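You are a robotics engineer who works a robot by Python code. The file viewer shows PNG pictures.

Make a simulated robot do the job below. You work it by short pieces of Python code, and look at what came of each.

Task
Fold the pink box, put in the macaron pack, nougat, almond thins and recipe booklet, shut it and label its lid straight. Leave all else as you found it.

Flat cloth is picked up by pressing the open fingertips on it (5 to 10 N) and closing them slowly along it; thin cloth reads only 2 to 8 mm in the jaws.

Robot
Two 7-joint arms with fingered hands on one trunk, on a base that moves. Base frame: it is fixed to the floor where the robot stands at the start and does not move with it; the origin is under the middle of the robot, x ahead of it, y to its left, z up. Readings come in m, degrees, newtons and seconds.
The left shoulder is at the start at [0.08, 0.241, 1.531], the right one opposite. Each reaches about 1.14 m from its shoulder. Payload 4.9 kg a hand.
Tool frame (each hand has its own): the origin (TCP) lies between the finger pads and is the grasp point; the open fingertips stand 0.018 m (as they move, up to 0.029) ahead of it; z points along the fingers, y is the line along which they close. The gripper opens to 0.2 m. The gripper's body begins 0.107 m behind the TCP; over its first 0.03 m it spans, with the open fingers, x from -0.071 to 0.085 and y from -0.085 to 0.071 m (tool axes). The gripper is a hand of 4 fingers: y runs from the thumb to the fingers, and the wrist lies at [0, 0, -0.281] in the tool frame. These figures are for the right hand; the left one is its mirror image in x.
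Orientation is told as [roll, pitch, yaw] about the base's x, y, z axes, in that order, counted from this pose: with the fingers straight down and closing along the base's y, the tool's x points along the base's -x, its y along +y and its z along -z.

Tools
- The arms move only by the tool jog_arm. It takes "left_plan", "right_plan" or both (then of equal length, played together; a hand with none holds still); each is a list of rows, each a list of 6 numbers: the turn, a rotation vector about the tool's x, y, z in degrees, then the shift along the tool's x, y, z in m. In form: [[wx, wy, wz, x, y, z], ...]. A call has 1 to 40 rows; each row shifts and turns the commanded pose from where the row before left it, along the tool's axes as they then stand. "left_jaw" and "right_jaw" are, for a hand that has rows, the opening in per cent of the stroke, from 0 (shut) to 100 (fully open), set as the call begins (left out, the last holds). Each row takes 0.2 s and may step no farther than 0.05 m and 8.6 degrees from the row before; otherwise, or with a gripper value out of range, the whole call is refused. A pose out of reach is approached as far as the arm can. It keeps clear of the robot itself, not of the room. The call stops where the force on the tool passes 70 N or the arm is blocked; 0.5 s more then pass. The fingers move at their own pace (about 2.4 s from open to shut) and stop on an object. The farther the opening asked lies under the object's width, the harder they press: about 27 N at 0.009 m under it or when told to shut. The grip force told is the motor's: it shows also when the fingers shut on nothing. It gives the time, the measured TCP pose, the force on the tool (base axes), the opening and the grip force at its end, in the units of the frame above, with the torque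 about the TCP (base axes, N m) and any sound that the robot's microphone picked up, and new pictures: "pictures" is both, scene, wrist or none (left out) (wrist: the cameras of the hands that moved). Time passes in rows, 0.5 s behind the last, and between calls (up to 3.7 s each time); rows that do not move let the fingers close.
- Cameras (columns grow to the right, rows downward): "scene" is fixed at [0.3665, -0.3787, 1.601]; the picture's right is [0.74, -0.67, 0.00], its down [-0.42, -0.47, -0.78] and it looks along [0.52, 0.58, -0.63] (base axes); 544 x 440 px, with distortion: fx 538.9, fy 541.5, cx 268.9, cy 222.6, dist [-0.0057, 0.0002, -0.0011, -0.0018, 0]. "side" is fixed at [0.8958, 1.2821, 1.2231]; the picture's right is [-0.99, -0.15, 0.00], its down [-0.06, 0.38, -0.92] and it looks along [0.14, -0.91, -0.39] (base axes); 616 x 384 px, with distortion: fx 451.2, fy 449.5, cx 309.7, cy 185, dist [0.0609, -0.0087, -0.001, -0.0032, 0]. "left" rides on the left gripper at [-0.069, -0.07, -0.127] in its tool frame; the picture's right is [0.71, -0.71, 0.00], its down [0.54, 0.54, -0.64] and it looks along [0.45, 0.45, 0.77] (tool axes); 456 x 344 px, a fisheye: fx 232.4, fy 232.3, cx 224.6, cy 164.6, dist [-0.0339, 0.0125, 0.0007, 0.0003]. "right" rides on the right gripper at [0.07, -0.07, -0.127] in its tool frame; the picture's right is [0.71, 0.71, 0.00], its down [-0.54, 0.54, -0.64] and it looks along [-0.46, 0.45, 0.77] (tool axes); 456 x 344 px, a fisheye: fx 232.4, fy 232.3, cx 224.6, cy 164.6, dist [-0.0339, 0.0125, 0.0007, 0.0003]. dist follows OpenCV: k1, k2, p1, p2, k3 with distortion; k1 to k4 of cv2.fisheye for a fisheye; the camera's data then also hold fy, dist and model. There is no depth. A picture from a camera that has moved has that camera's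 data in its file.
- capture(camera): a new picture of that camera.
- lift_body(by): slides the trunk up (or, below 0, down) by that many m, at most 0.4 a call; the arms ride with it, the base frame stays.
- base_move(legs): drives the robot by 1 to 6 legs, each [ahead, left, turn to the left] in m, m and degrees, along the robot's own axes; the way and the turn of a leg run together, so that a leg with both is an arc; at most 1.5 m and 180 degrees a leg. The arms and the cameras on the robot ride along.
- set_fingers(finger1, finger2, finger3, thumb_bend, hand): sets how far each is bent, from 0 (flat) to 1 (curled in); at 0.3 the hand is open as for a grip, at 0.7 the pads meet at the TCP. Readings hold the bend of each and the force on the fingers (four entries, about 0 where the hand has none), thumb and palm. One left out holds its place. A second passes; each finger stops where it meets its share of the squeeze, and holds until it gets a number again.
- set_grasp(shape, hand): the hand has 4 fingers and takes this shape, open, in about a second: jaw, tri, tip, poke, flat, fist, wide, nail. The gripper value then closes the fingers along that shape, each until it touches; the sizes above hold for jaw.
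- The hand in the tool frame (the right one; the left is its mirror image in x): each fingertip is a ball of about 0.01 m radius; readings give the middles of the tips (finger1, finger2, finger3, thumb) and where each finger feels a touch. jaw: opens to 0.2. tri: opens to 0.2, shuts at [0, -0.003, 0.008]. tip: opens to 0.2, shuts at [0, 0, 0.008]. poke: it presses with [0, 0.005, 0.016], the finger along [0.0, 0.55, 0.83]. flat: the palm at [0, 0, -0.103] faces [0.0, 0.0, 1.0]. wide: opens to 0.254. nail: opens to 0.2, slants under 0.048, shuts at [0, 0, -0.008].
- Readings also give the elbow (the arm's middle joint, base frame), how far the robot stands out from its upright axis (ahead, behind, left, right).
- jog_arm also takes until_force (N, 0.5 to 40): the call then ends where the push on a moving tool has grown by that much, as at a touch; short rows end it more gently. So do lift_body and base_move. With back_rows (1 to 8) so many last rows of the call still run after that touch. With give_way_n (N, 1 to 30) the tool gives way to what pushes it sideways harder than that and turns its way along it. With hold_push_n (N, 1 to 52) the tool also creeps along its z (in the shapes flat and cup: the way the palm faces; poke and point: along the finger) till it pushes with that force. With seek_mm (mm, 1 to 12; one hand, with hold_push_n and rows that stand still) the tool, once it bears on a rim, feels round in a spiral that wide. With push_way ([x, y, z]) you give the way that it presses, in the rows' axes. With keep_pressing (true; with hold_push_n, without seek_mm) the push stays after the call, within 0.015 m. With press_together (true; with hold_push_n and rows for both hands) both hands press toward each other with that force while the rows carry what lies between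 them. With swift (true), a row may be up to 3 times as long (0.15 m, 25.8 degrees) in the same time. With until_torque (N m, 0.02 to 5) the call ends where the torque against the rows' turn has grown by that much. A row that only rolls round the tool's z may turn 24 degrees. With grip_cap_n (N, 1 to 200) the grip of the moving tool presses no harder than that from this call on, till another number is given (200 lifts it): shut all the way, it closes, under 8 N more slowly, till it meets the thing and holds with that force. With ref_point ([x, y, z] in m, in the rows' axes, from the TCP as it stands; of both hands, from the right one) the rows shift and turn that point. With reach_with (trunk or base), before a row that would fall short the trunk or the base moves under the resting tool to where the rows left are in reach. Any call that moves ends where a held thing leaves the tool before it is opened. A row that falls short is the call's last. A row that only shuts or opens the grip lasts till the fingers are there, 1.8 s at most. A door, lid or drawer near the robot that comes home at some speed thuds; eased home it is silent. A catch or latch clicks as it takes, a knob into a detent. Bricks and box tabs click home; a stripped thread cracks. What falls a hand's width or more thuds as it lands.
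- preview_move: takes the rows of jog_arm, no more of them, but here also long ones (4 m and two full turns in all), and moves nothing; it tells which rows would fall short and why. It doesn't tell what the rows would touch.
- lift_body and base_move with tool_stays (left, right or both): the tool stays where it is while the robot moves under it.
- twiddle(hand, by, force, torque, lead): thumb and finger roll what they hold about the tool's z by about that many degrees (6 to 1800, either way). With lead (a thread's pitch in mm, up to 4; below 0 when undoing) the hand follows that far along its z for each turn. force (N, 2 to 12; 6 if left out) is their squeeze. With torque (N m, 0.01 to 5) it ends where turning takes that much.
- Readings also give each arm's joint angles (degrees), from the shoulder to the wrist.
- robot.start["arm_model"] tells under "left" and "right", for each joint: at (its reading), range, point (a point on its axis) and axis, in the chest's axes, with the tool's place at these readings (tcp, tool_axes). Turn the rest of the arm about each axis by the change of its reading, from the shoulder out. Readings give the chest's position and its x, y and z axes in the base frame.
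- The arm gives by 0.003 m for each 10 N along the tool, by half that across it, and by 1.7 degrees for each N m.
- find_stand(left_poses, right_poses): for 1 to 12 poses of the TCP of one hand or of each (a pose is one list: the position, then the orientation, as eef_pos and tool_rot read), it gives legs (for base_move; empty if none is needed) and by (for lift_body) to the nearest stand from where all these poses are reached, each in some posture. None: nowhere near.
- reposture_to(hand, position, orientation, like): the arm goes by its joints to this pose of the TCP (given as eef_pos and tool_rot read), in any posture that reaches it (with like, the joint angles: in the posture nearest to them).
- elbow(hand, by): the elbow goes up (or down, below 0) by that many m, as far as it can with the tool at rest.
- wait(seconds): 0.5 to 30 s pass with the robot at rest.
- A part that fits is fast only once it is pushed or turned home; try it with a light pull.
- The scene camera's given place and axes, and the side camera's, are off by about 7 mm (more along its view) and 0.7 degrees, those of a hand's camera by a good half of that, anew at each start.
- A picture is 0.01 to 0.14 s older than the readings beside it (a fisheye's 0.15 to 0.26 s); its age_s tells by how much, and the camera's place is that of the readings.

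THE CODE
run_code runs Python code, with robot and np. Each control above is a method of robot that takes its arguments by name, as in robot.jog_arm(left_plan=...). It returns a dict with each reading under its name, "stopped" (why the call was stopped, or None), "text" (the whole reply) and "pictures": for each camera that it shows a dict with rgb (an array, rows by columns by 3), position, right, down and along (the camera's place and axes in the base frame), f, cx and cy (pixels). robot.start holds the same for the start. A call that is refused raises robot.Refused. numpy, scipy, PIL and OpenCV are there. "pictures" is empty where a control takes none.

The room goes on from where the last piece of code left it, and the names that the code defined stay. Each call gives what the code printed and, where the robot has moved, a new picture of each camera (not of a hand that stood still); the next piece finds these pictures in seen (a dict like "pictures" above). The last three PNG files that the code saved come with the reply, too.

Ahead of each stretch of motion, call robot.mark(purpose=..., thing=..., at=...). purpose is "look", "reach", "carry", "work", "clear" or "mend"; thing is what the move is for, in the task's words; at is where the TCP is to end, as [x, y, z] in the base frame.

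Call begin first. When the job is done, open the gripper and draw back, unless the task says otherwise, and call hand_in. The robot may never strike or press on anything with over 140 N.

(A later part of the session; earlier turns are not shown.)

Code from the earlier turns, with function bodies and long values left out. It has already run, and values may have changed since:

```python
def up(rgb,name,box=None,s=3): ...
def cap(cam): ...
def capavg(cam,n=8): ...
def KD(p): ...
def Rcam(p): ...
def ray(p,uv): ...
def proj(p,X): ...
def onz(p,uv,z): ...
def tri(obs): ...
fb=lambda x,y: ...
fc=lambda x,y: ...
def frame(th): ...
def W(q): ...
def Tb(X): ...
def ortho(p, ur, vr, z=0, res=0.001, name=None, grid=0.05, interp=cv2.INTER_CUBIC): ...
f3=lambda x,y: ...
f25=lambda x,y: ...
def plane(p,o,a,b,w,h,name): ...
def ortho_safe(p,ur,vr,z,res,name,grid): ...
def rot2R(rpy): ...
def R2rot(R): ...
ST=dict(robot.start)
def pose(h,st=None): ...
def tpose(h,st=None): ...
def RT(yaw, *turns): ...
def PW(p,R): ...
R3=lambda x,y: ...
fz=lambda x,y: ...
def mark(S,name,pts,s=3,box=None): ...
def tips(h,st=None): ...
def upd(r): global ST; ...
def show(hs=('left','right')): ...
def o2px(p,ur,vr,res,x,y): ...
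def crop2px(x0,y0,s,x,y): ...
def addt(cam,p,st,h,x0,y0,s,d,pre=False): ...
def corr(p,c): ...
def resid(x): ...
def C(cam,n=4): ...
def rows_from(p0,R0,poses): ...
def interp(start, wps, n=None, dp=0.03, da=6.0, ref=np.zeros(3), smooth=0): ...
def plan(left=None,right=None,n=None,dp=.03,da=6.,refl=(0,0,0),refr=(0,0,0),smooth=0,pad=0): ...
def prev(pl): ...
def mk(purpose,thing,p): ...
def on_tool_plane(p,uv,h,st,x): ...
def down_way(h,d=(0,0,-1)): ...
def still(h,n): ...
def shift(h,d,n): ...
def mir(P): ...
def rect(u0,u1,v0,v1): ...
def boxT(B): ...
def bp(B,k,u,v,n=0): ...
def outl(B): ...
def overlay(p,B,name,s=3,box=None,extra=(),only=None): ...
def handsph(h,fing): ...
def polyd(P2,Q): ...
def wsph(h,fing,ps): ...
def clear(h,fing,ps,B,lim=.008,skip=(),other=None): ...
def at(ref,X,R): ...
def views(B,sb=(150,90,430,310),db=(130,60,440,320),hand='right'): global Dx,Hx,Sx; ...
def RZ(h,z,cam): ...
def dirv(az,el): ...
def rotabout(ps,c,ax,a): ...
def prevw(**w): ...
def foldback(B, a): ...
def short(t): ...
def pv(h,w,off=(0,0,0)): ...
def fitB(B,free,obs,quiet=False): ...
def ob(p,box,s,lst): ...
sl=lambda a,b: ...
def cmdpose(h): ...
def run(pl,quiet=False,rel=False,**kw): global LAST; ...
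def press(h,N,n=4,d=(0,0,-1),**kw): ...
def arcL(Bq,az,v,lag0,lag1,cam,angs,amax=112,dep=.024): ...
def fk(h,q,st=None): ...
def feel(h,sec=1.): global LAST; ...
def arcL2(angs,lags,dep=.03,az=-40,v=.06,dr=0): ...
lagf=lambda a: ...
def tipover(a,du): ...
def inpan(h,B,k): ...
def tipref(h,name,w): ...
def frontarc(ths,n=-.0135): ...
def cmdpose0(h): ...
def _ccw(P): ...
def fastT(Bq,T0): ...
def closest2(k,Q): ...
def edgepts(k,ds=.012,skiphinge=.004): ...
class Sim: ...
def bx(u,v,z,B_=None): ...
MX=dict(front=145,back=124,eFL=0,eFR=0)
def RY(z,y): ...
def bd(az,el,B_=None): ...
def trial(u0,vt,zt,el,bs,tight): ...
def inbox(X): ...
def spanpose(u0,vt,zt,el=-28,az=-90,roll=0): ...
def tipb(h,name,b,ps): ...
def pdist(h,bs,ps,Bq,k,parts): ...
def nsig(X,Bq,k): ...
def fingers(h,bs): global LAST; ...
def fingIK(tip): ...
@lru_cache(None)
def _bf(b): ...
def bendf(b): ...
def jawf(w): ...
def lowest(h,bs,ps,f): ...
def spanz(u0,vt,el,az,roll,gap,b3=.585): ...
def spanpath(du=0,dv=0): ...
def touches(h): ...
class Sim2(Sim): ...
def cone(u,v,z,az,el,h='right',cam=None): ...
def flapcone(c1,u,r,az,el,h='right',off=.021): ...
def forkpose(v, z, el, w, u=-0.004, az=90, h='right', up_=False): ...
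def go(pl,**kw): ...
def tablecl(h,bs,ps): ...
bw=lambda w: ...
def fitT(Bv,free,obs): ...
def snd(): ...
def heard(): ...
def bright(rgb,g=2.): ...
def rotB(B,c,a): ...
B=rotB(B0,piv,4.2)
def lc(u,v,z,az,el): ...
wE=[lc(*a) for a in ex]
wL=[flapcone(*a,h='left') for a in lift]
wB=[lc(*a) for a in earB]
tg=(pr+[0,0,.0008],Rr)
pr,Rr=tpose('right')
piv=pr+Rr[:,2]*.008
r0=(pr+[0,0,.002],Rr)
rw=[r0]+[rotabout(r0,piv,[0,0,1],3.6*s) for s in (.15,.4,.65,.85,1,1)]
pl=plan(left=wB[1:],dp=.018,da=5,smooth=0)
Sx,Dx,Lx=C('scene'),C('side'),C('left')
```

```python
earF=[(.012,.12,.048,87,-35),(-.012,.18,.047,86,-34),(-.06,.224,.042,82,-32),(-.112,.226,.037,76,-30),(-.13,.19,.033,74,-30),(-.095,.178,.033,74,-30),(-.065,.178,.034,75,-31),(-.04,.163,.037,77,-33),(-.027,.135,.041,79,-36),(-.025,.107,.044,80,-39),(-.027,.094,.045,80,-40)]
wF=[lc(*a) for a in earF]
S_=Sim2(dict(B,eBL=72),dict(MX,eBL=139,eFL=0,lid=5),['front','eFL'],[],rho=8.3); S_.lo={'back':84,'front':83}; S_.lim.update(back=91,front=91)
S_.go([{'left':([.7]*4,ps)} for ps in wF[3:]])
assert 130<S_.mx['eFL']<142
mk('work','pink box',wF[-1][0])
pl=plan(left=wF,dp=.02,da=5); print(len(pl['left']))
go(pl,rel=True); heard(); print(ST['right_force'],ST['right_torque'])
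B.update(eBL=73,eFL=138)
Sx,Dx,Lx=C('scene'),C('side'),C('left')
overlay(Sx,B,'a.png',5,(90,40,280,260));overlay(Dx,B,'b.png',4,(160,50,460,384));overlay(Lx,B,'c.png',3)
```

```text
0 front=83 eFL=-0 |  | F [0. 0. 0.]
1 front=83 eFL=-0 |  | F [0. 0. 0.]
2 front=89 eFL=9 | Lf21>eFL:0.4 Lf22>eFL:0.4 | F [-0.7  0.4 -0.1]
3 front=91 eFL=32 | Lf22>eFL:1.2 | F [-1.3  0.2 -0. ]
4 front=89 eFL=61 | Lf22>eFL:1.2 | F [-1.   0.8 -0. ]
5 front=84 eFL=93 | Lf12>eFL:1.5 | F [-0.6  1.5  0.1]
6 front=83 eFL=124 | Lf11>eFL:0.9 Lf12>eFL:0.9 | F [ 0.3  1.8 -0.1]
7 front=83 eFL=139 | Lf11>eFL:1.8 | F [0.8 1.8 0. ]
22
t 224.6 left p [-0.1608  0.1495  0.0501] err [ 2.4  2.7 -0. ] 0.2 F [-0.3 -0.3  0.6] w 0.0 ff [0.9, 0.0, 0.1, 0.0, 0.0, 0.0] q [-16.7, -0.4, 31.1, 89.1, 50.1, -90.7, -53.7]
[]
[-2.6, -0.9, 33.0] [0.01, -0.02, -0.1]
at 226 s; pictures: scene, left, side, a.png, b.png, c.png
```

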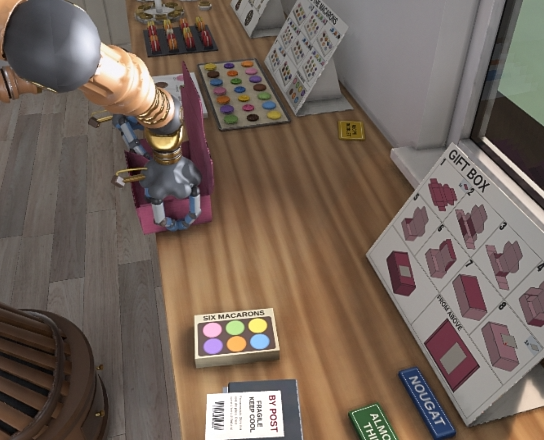

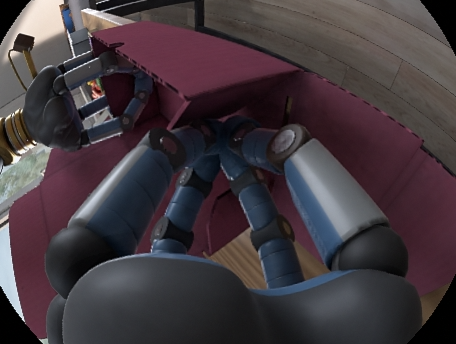

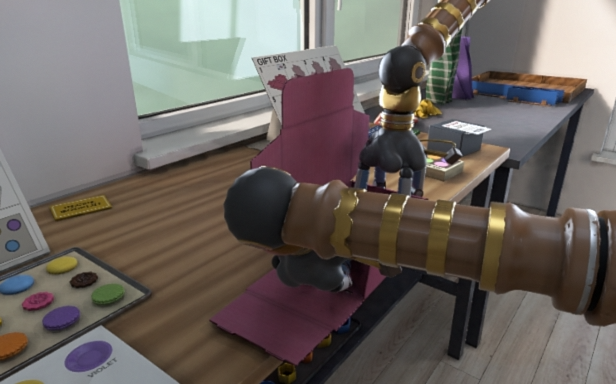

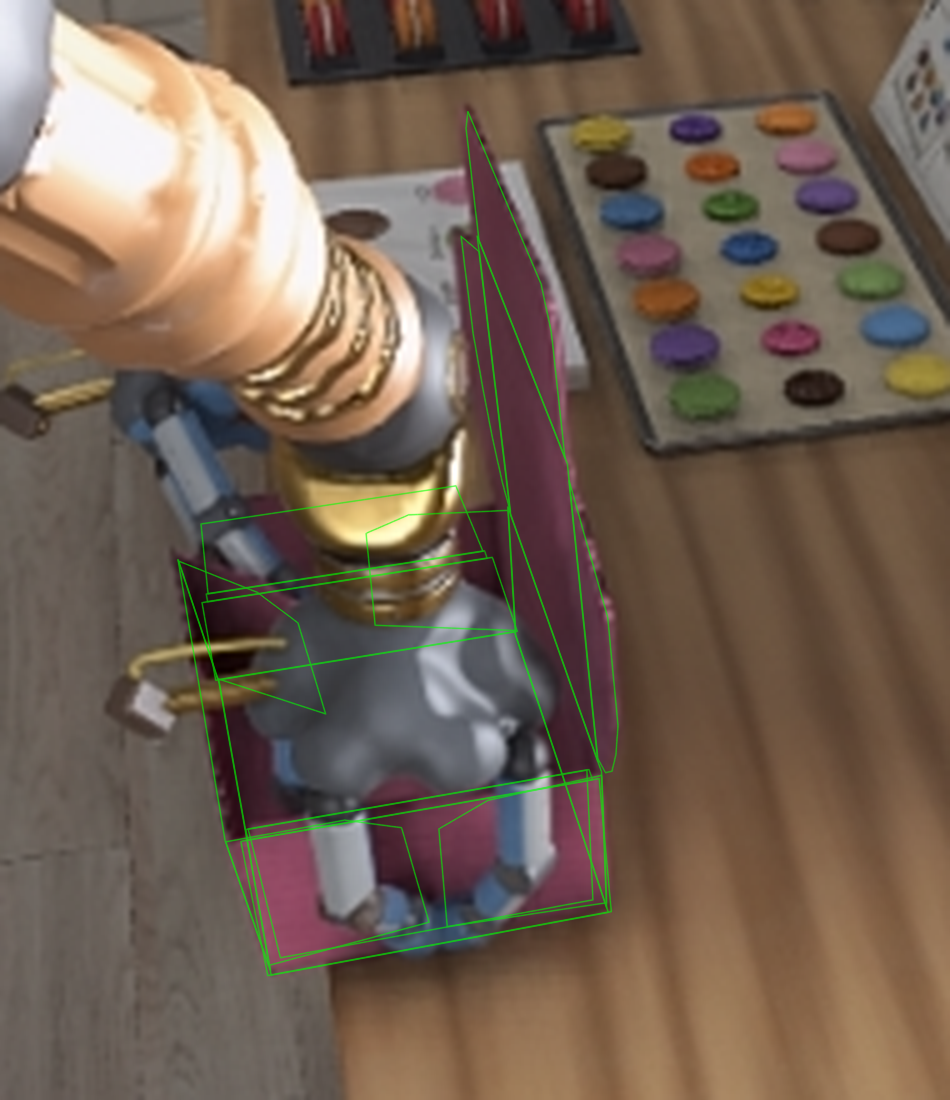

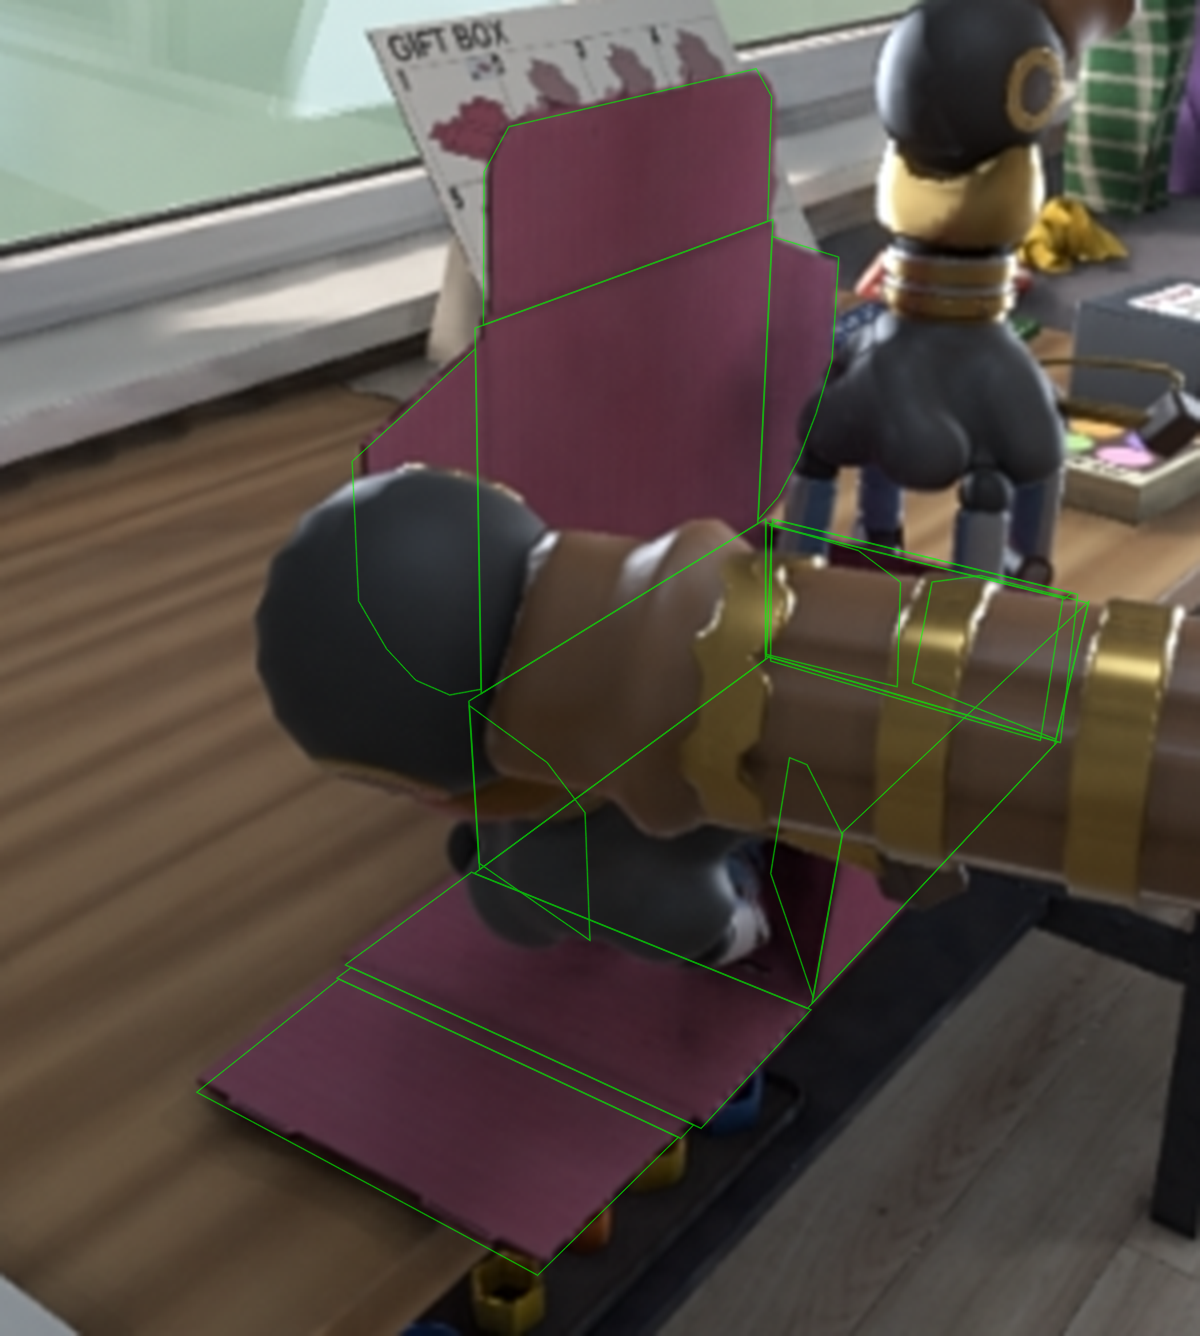

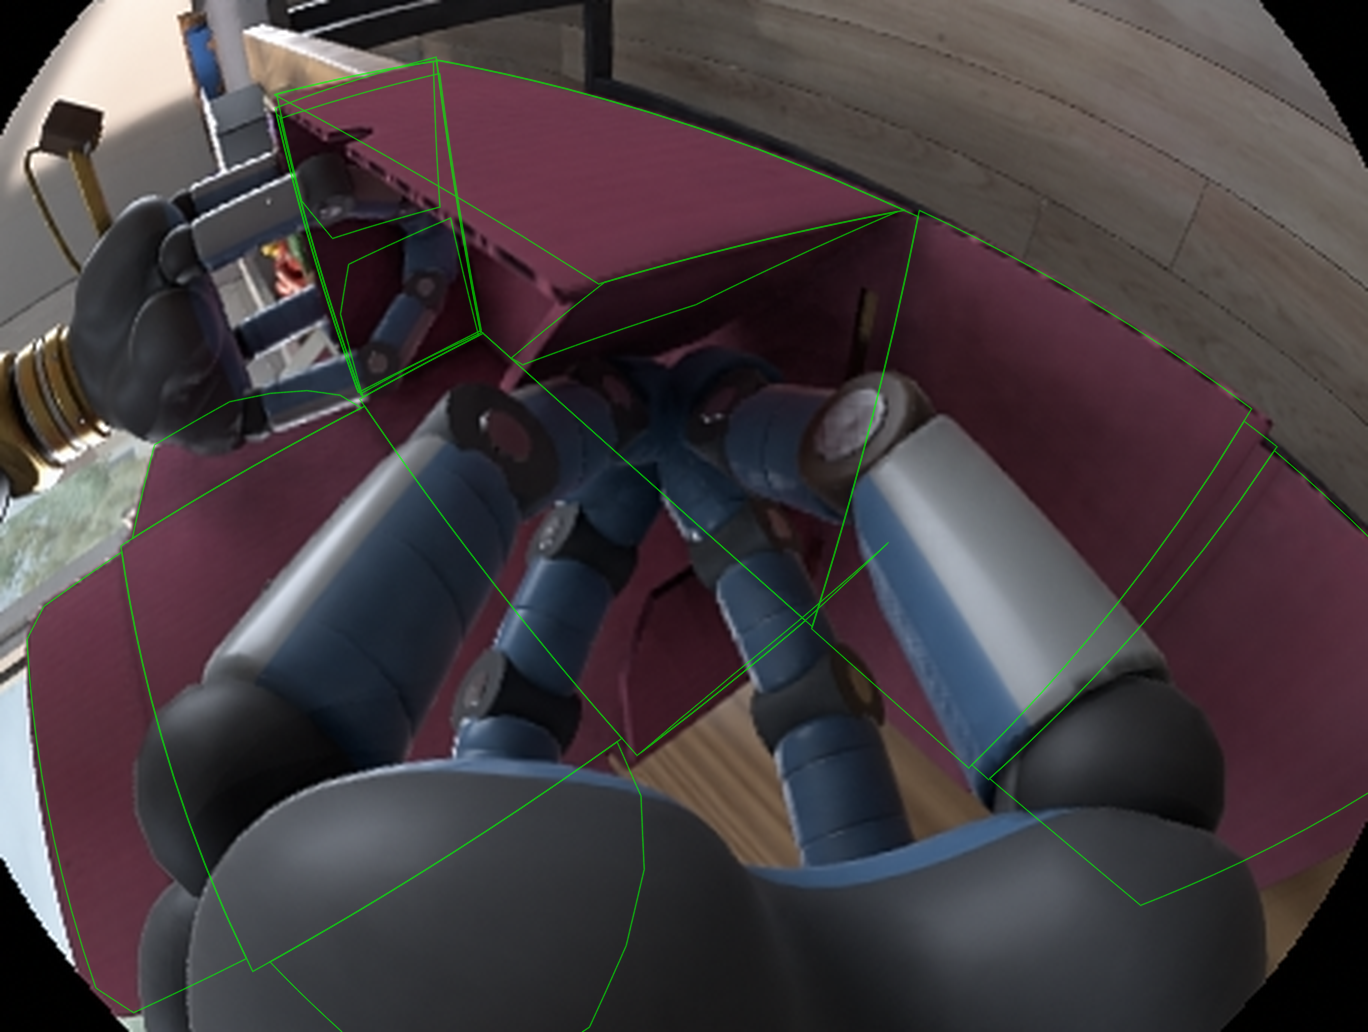

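```python
w=[lc(-.029,.091,.045,80,-40)]*1
pl={'left':interp(tpose('left'),w,n=2)+interp(w[-1],wE,dp=.025,da=5)}; print(len(pl['left']))
mk('reach','pink box',wE[-1][0])
go(pl,rel=True); heard(); print(ST['right_force'],ST['right_torque'])
B.update(eBL=73,eFL=72,front=86)
Sx,Dx,Lx=C('scene'),C('side'),C('left')
overlay(Sx,B,'a.png',5,(90,40,280,260));overlay(Dx,B,'b.png',4,(160,50,460,384));overlay(Lx,B,'c.png',3)
```

```text
13
t 229.0 left p [-0.262   0.3174 -0.0285] err [-2.4 -1.6 -1.8] 0.5 F [-0.2  0.1  0.4] w 0.0 ff [0.1, 0.0, 0.1, 0.0, 0.0, 0.0] q [3.7, 0.7, 51.4, 55.3, 72.4, -99.0, -88.4]
[]
[-1.1, -2.9, 33.2] [-0.05, -0.01, -0.12]
at 230 s; pictures: scene, left, side, a.png, b.png, c.png
```

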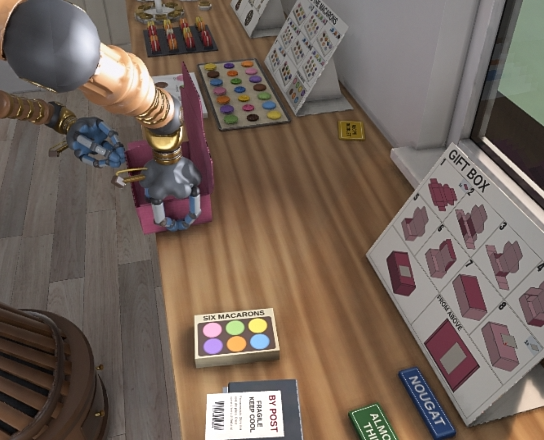

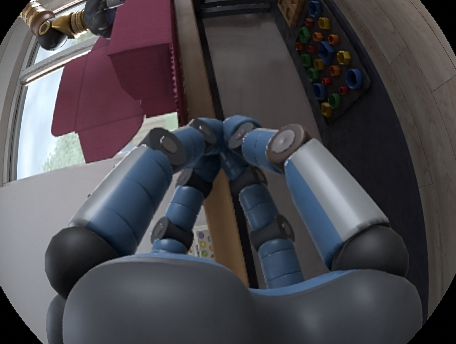

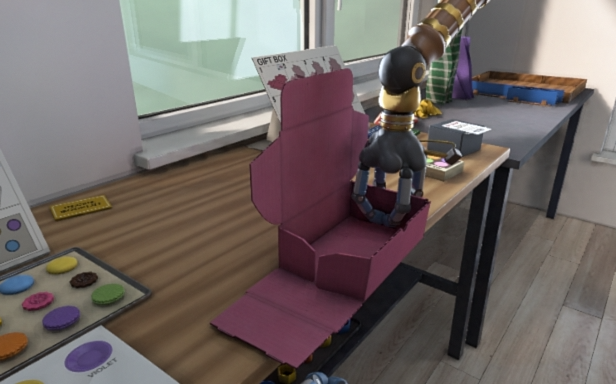

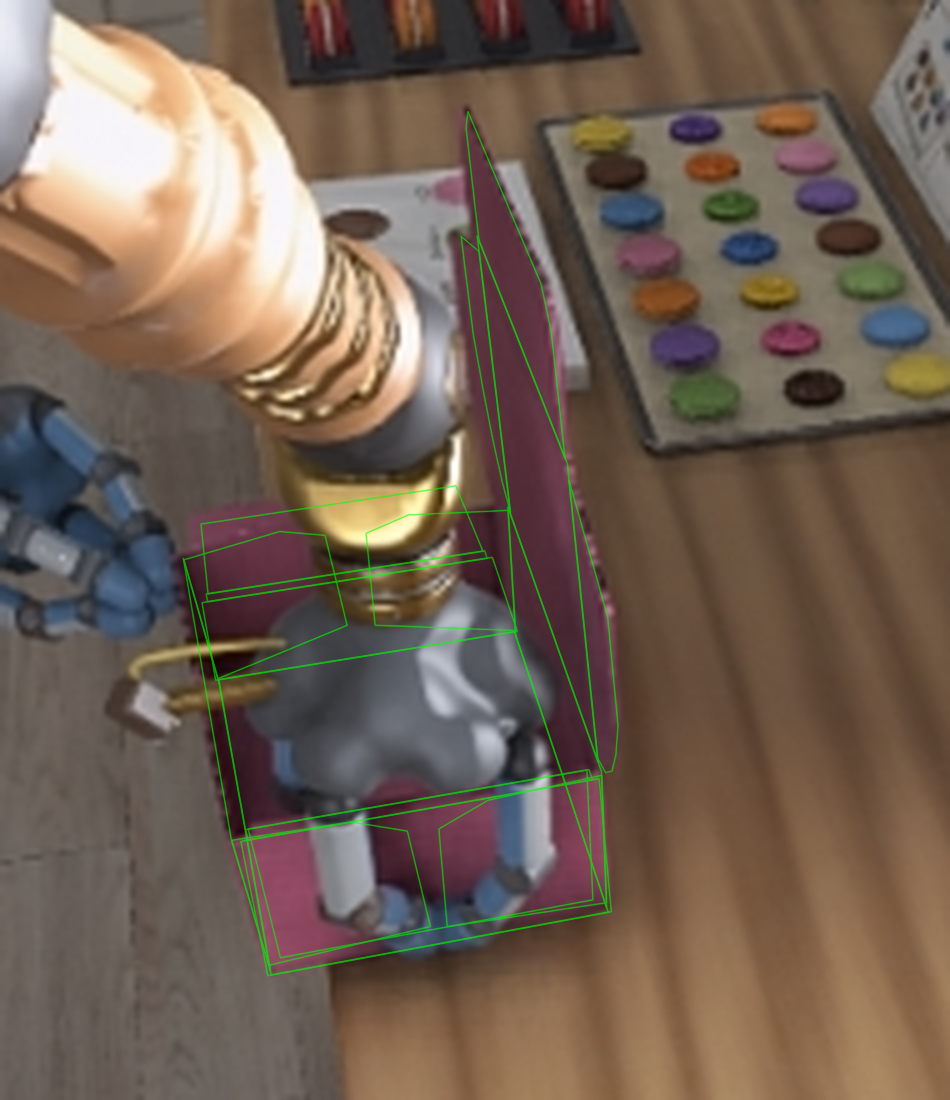

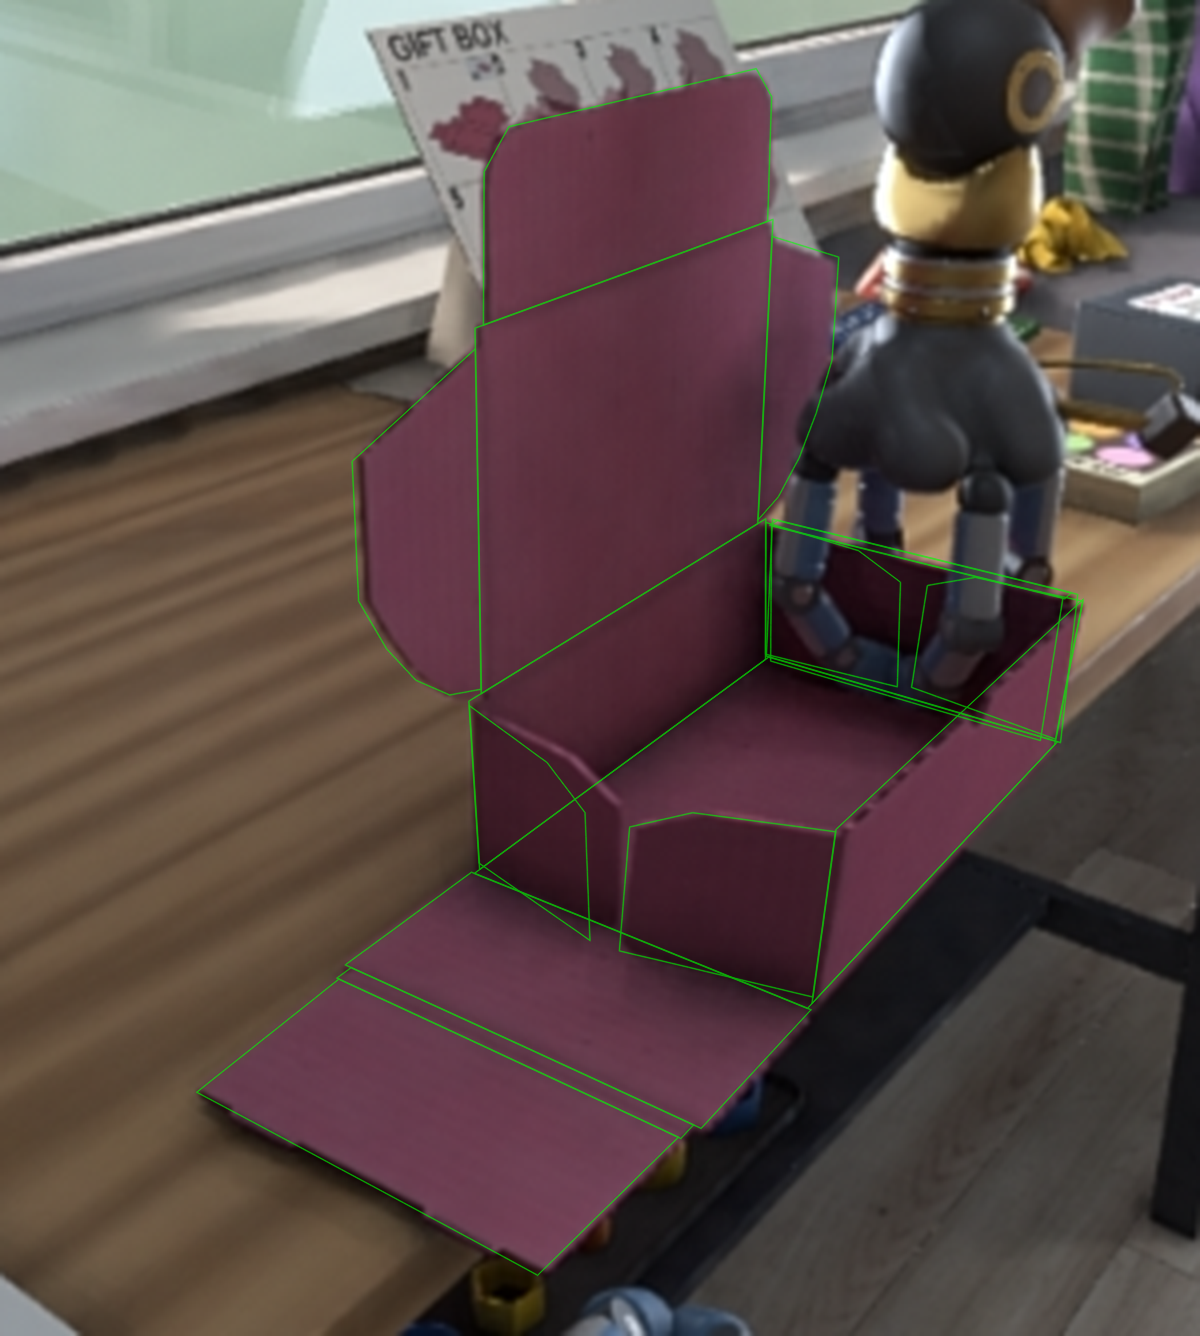

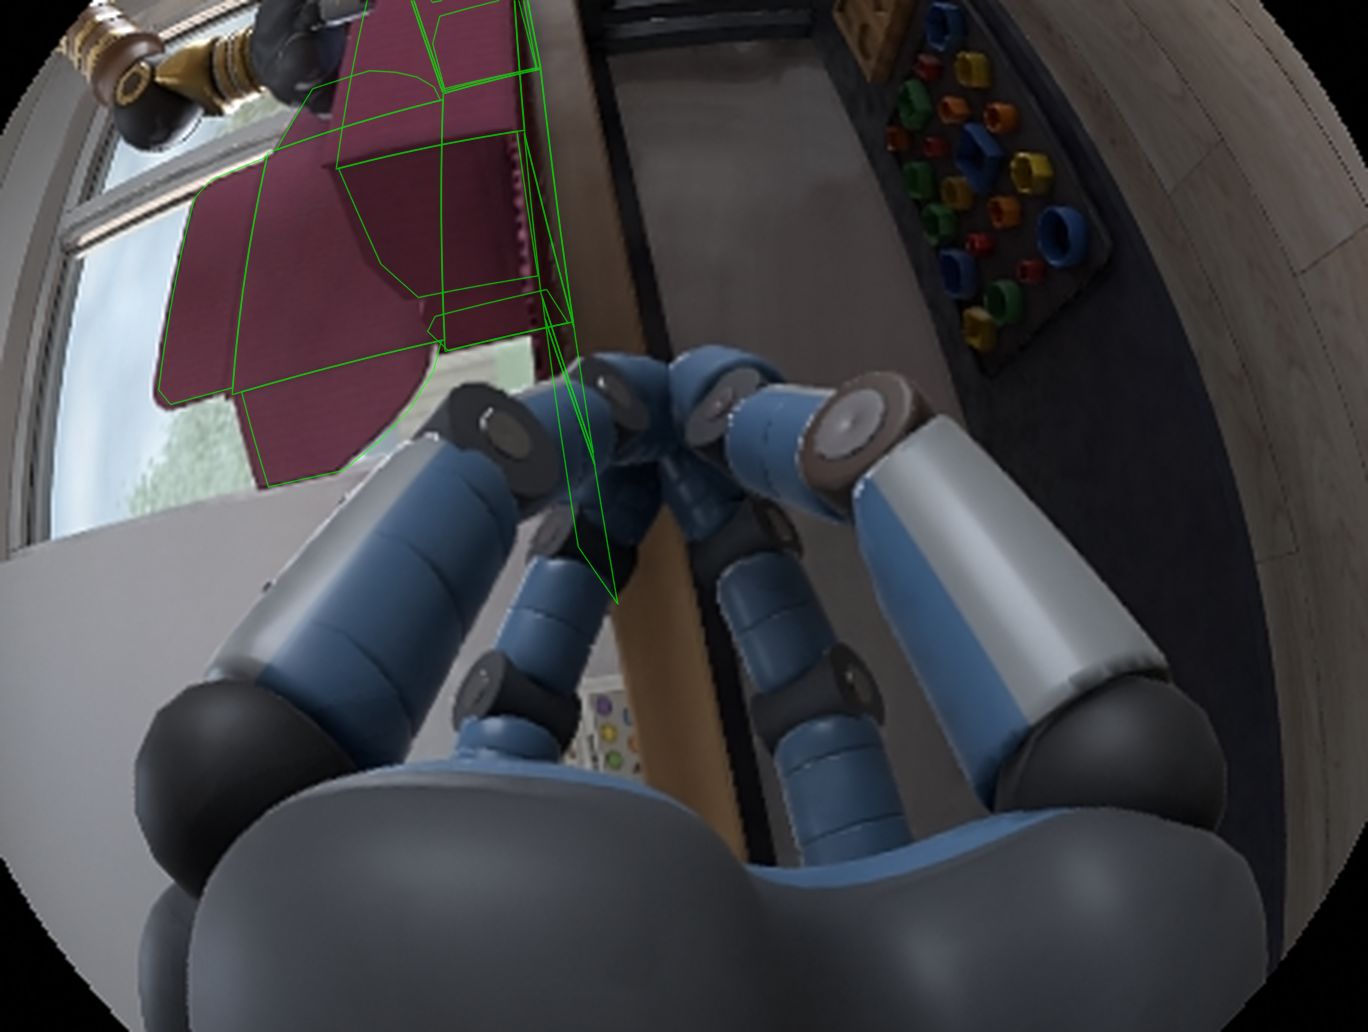

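```python
B.update(eBL=84,eFL=72,front=85)
mk('work','pink box',wL[3][0])
pl=plan(left=wL[:4],dp=.016,da=4); print(len(pl['left']))
go(pl,rel=True); heard(); print(ST['right_force'],ST['right_torque'])
B.update(oL=33)
Sx,Dx,Lx=C('scene'),C('side'),C('left')
overlay(Sx,B,'a.png',5,(90,40,280,260));overlay(Dx,B,'b.png',4,(160,50,460,384));overlay(Lx,B,'c.png',3)
```

```text
9
t 232.6 left p [-0.1928  0.3017  0.0569] err [ 0.9 -0.1  1.1] 0.5 F [ 0.2  0.3 -0.2] w 0.0 ff [0.9, 0.1, 0.1, 0.1, 0.0, 0.1] q [1.1, 5.0, 47.7, 65.6, 70.8, -104.5, -73.2]
[]
[-3.8, -4.8, 33.7] [0.17, -0.12, -0.08]
at 234 s; pictures: scene, left, side, a.png, b.png, c.png
```

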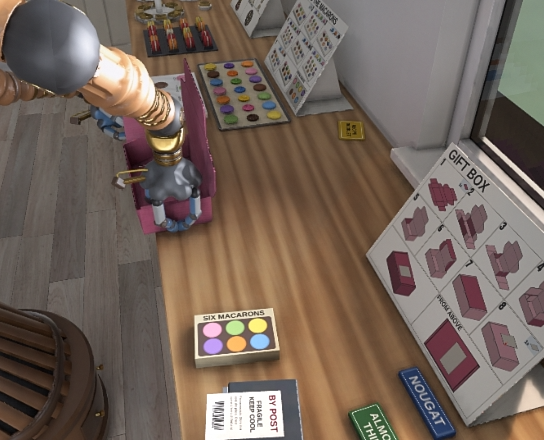

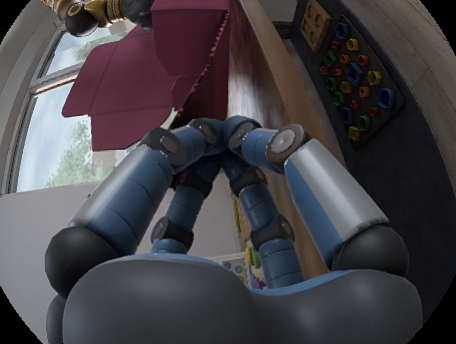

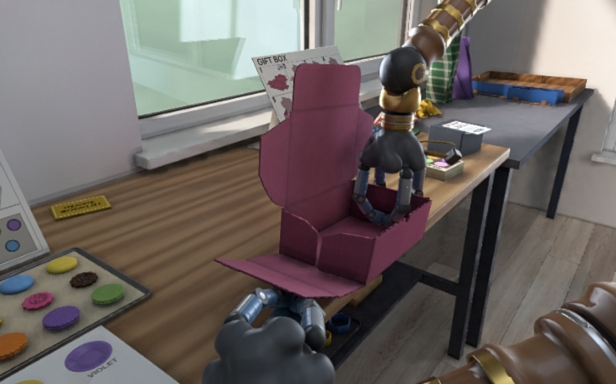

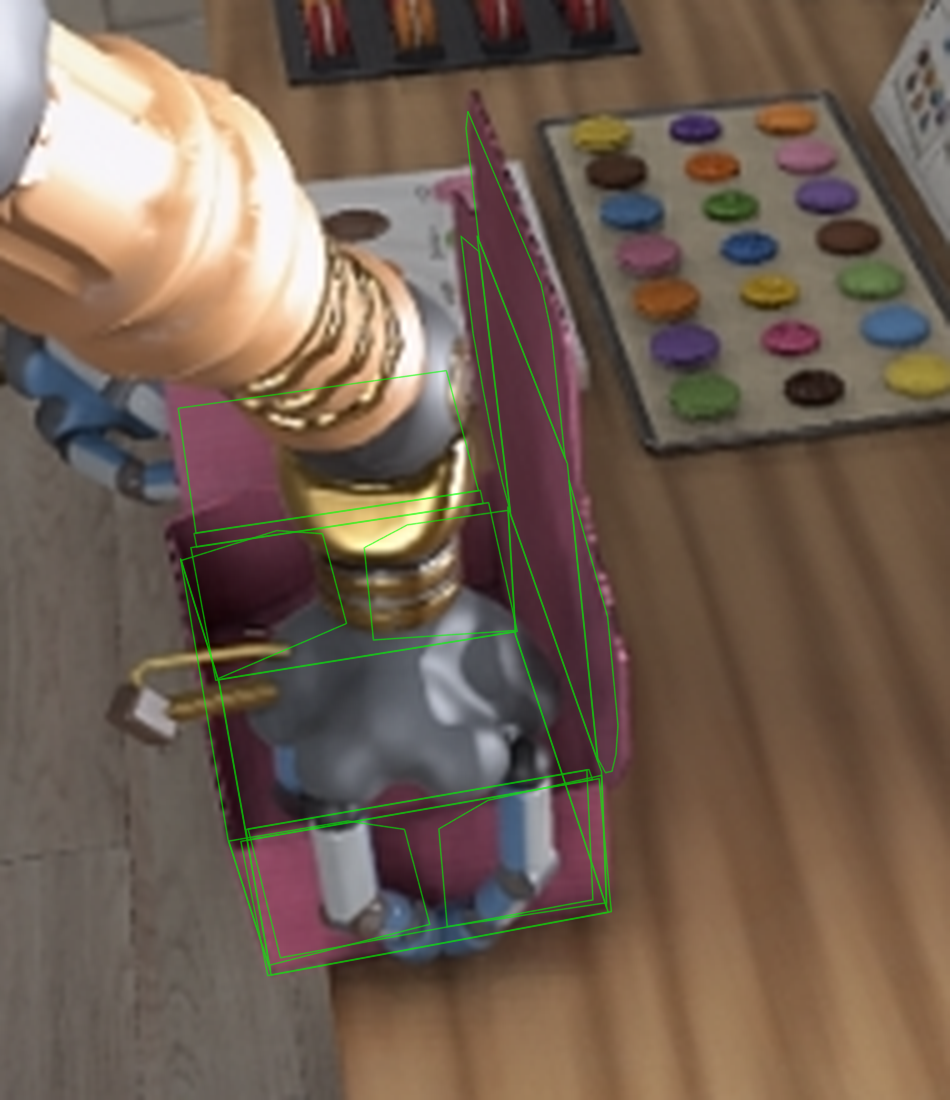

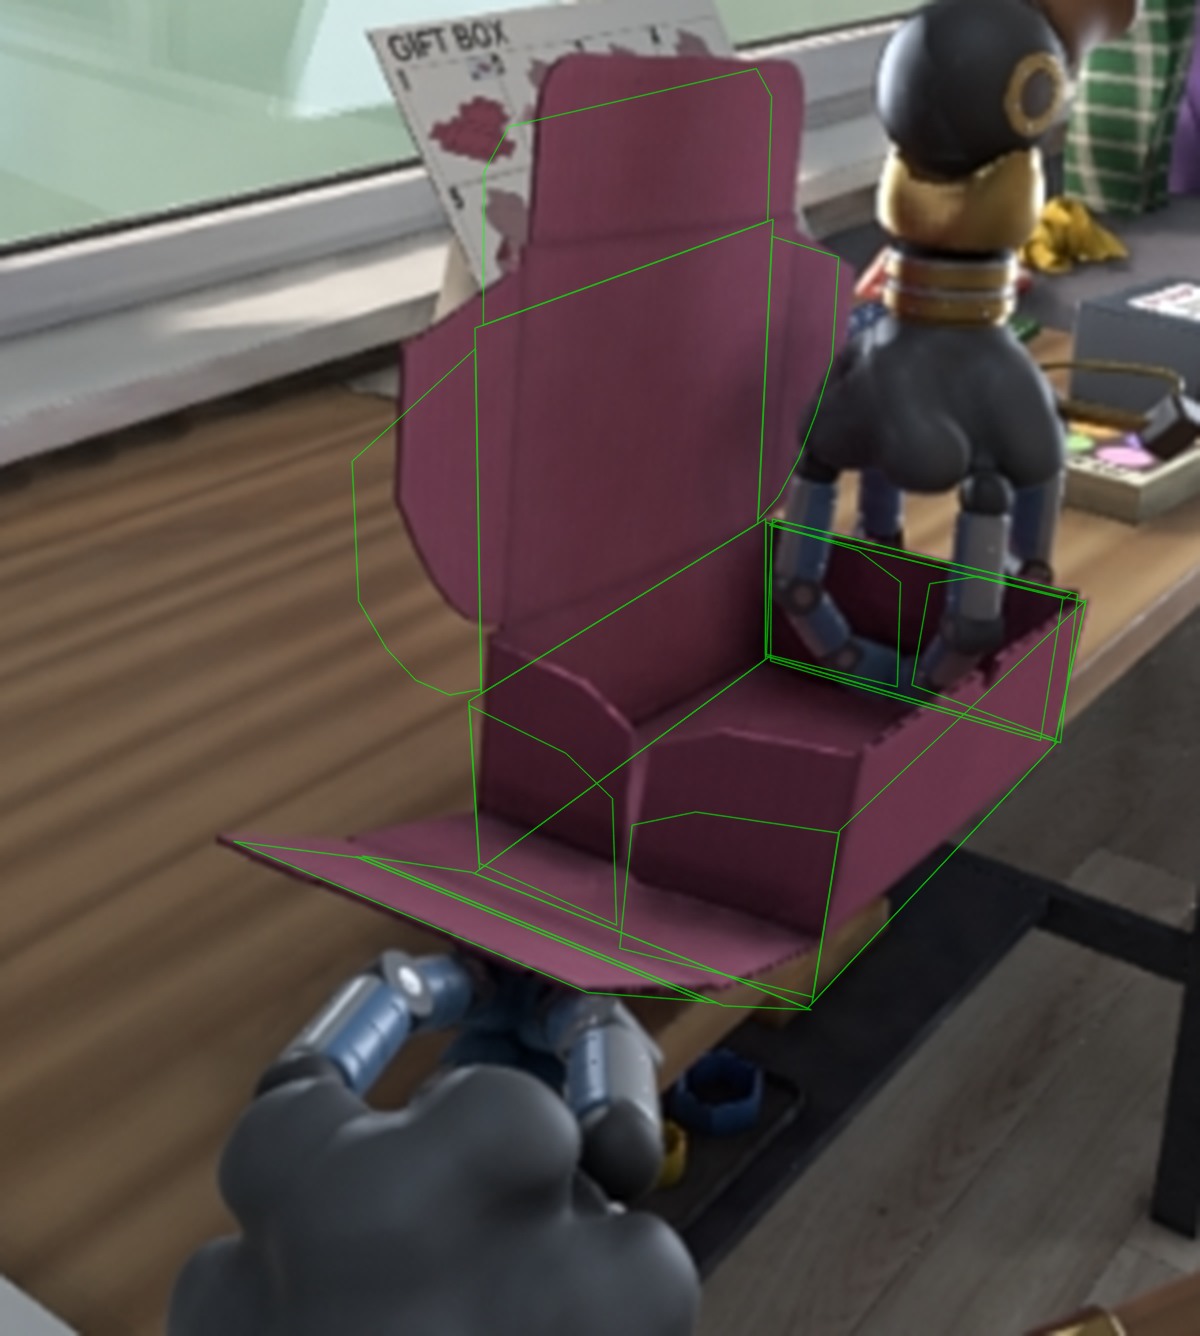

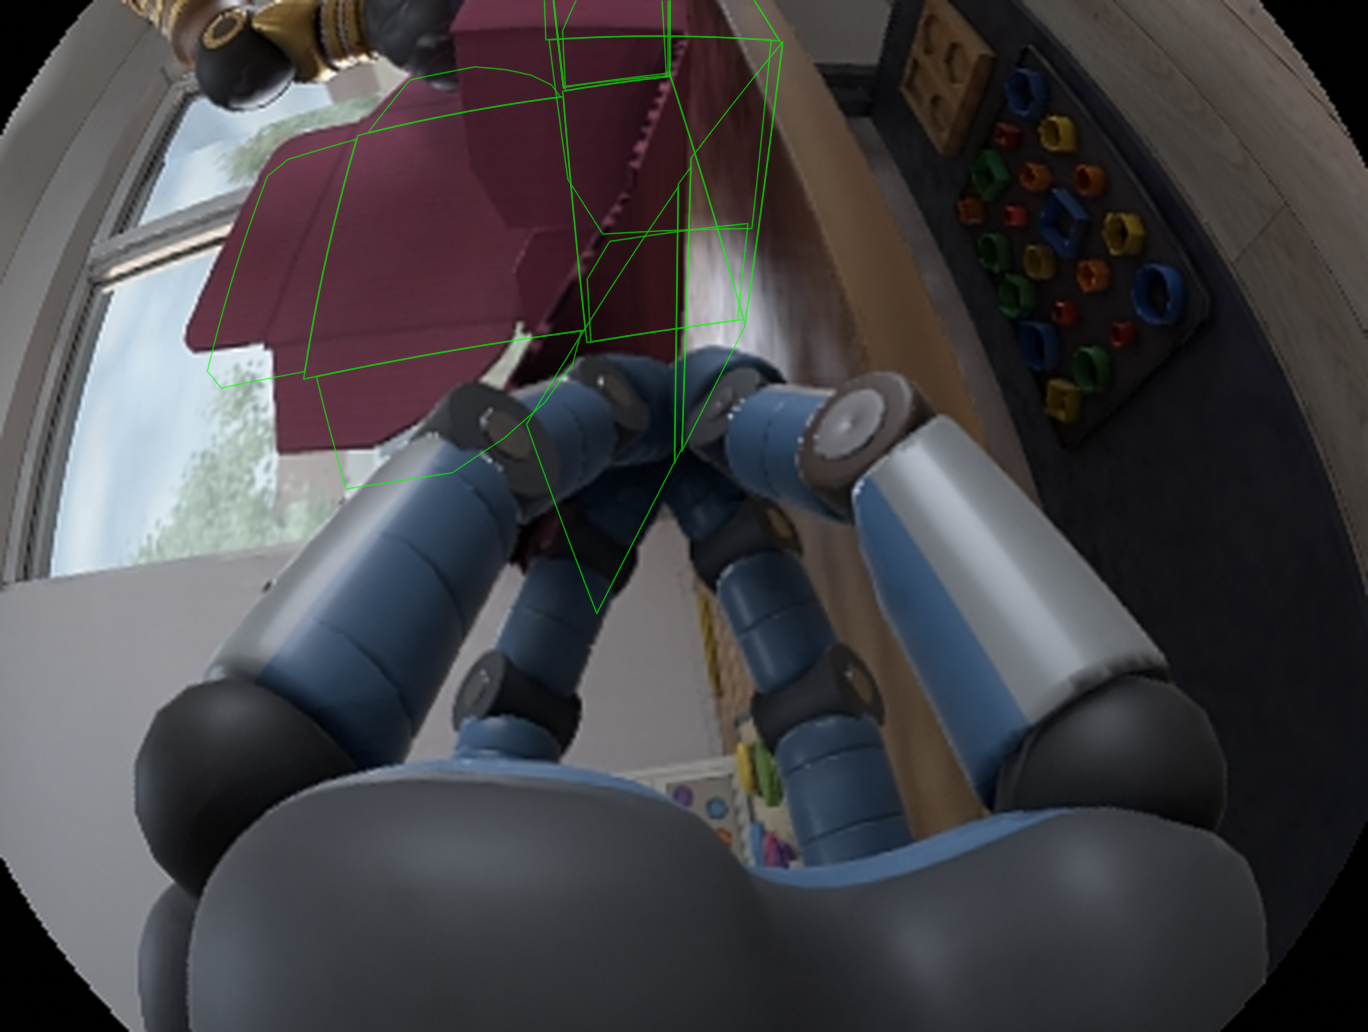

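```python
print(inbox(Tb(tips('right'))).round(4))
tg=forkpose(.1385,.0225,-92,.075,u=-.002,h='right')
X,r,N=wsph('right',[jawf(.075)]*4,tg); print(inbox(X[[17,35,53,71]]).round(4)); print(clear('right',[jawf(.075)]*4,tg,B,.008))
mk('mend','pink box',tg[0])
ps=interp(cmdpose('right'),[tg],n=6)
go({'right':ps},right_jaw=37.5); heard(); print(inbox(Tb(tips('right'))).round(4))
Sx,Dx,Rx=C('scene'),C('side'),C('right')
overlay(Sx,B,'a.png',5,(90,40,280,260));overlay(Dx,B,'b.png',4,(160,50,460,384));overlay(Rx,B,'c.png',3)
```

```text
[[-0.013  -0.1077  0.0244]
 [ 0.0022 -0.107   0.0258]
 [ 0.002  -0.1291  0.0179]
 [-0.0111 -0.1304  0.0185]]
[[-0.0358 -0.0708  0.0203]
 [ 0.0318 -0.0708  0.0203]
 [ 0.0318 -0.1384  0.0227]
 [-0.0358 -0.1384  0.0227]]
['f12-base(in) 7', 'f22-base(in) 7', 'th2-eFR(out) 6', 'f32-eBR(out) 6', 'f32-oR(out) 2', 'th2-oR(out) 2']
t 235.7 right p [-0.1302 -0.0563  0.0294] err [-2.3 -0.2  0.1] 0.4 F [ 0.3 -0.9  3.8] w 0.0924 ff [1.7, 2.4, 0.0, 0.0, 0.0, 0.0] q [21.4, 71.8, -126.7, 86.2, 69.5, -55.6, 30.3]
[]
[[-0.0568 -0.0551  0.0203]
 [ 0.0479 -0.055   0.0192]
 [ 0.0294 -0.1374  0.0223]
 [-0.0369 -0.1375  0.0231]]
at 237 s; pictures: scene, right, side, a.png, b.png, c.png
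```

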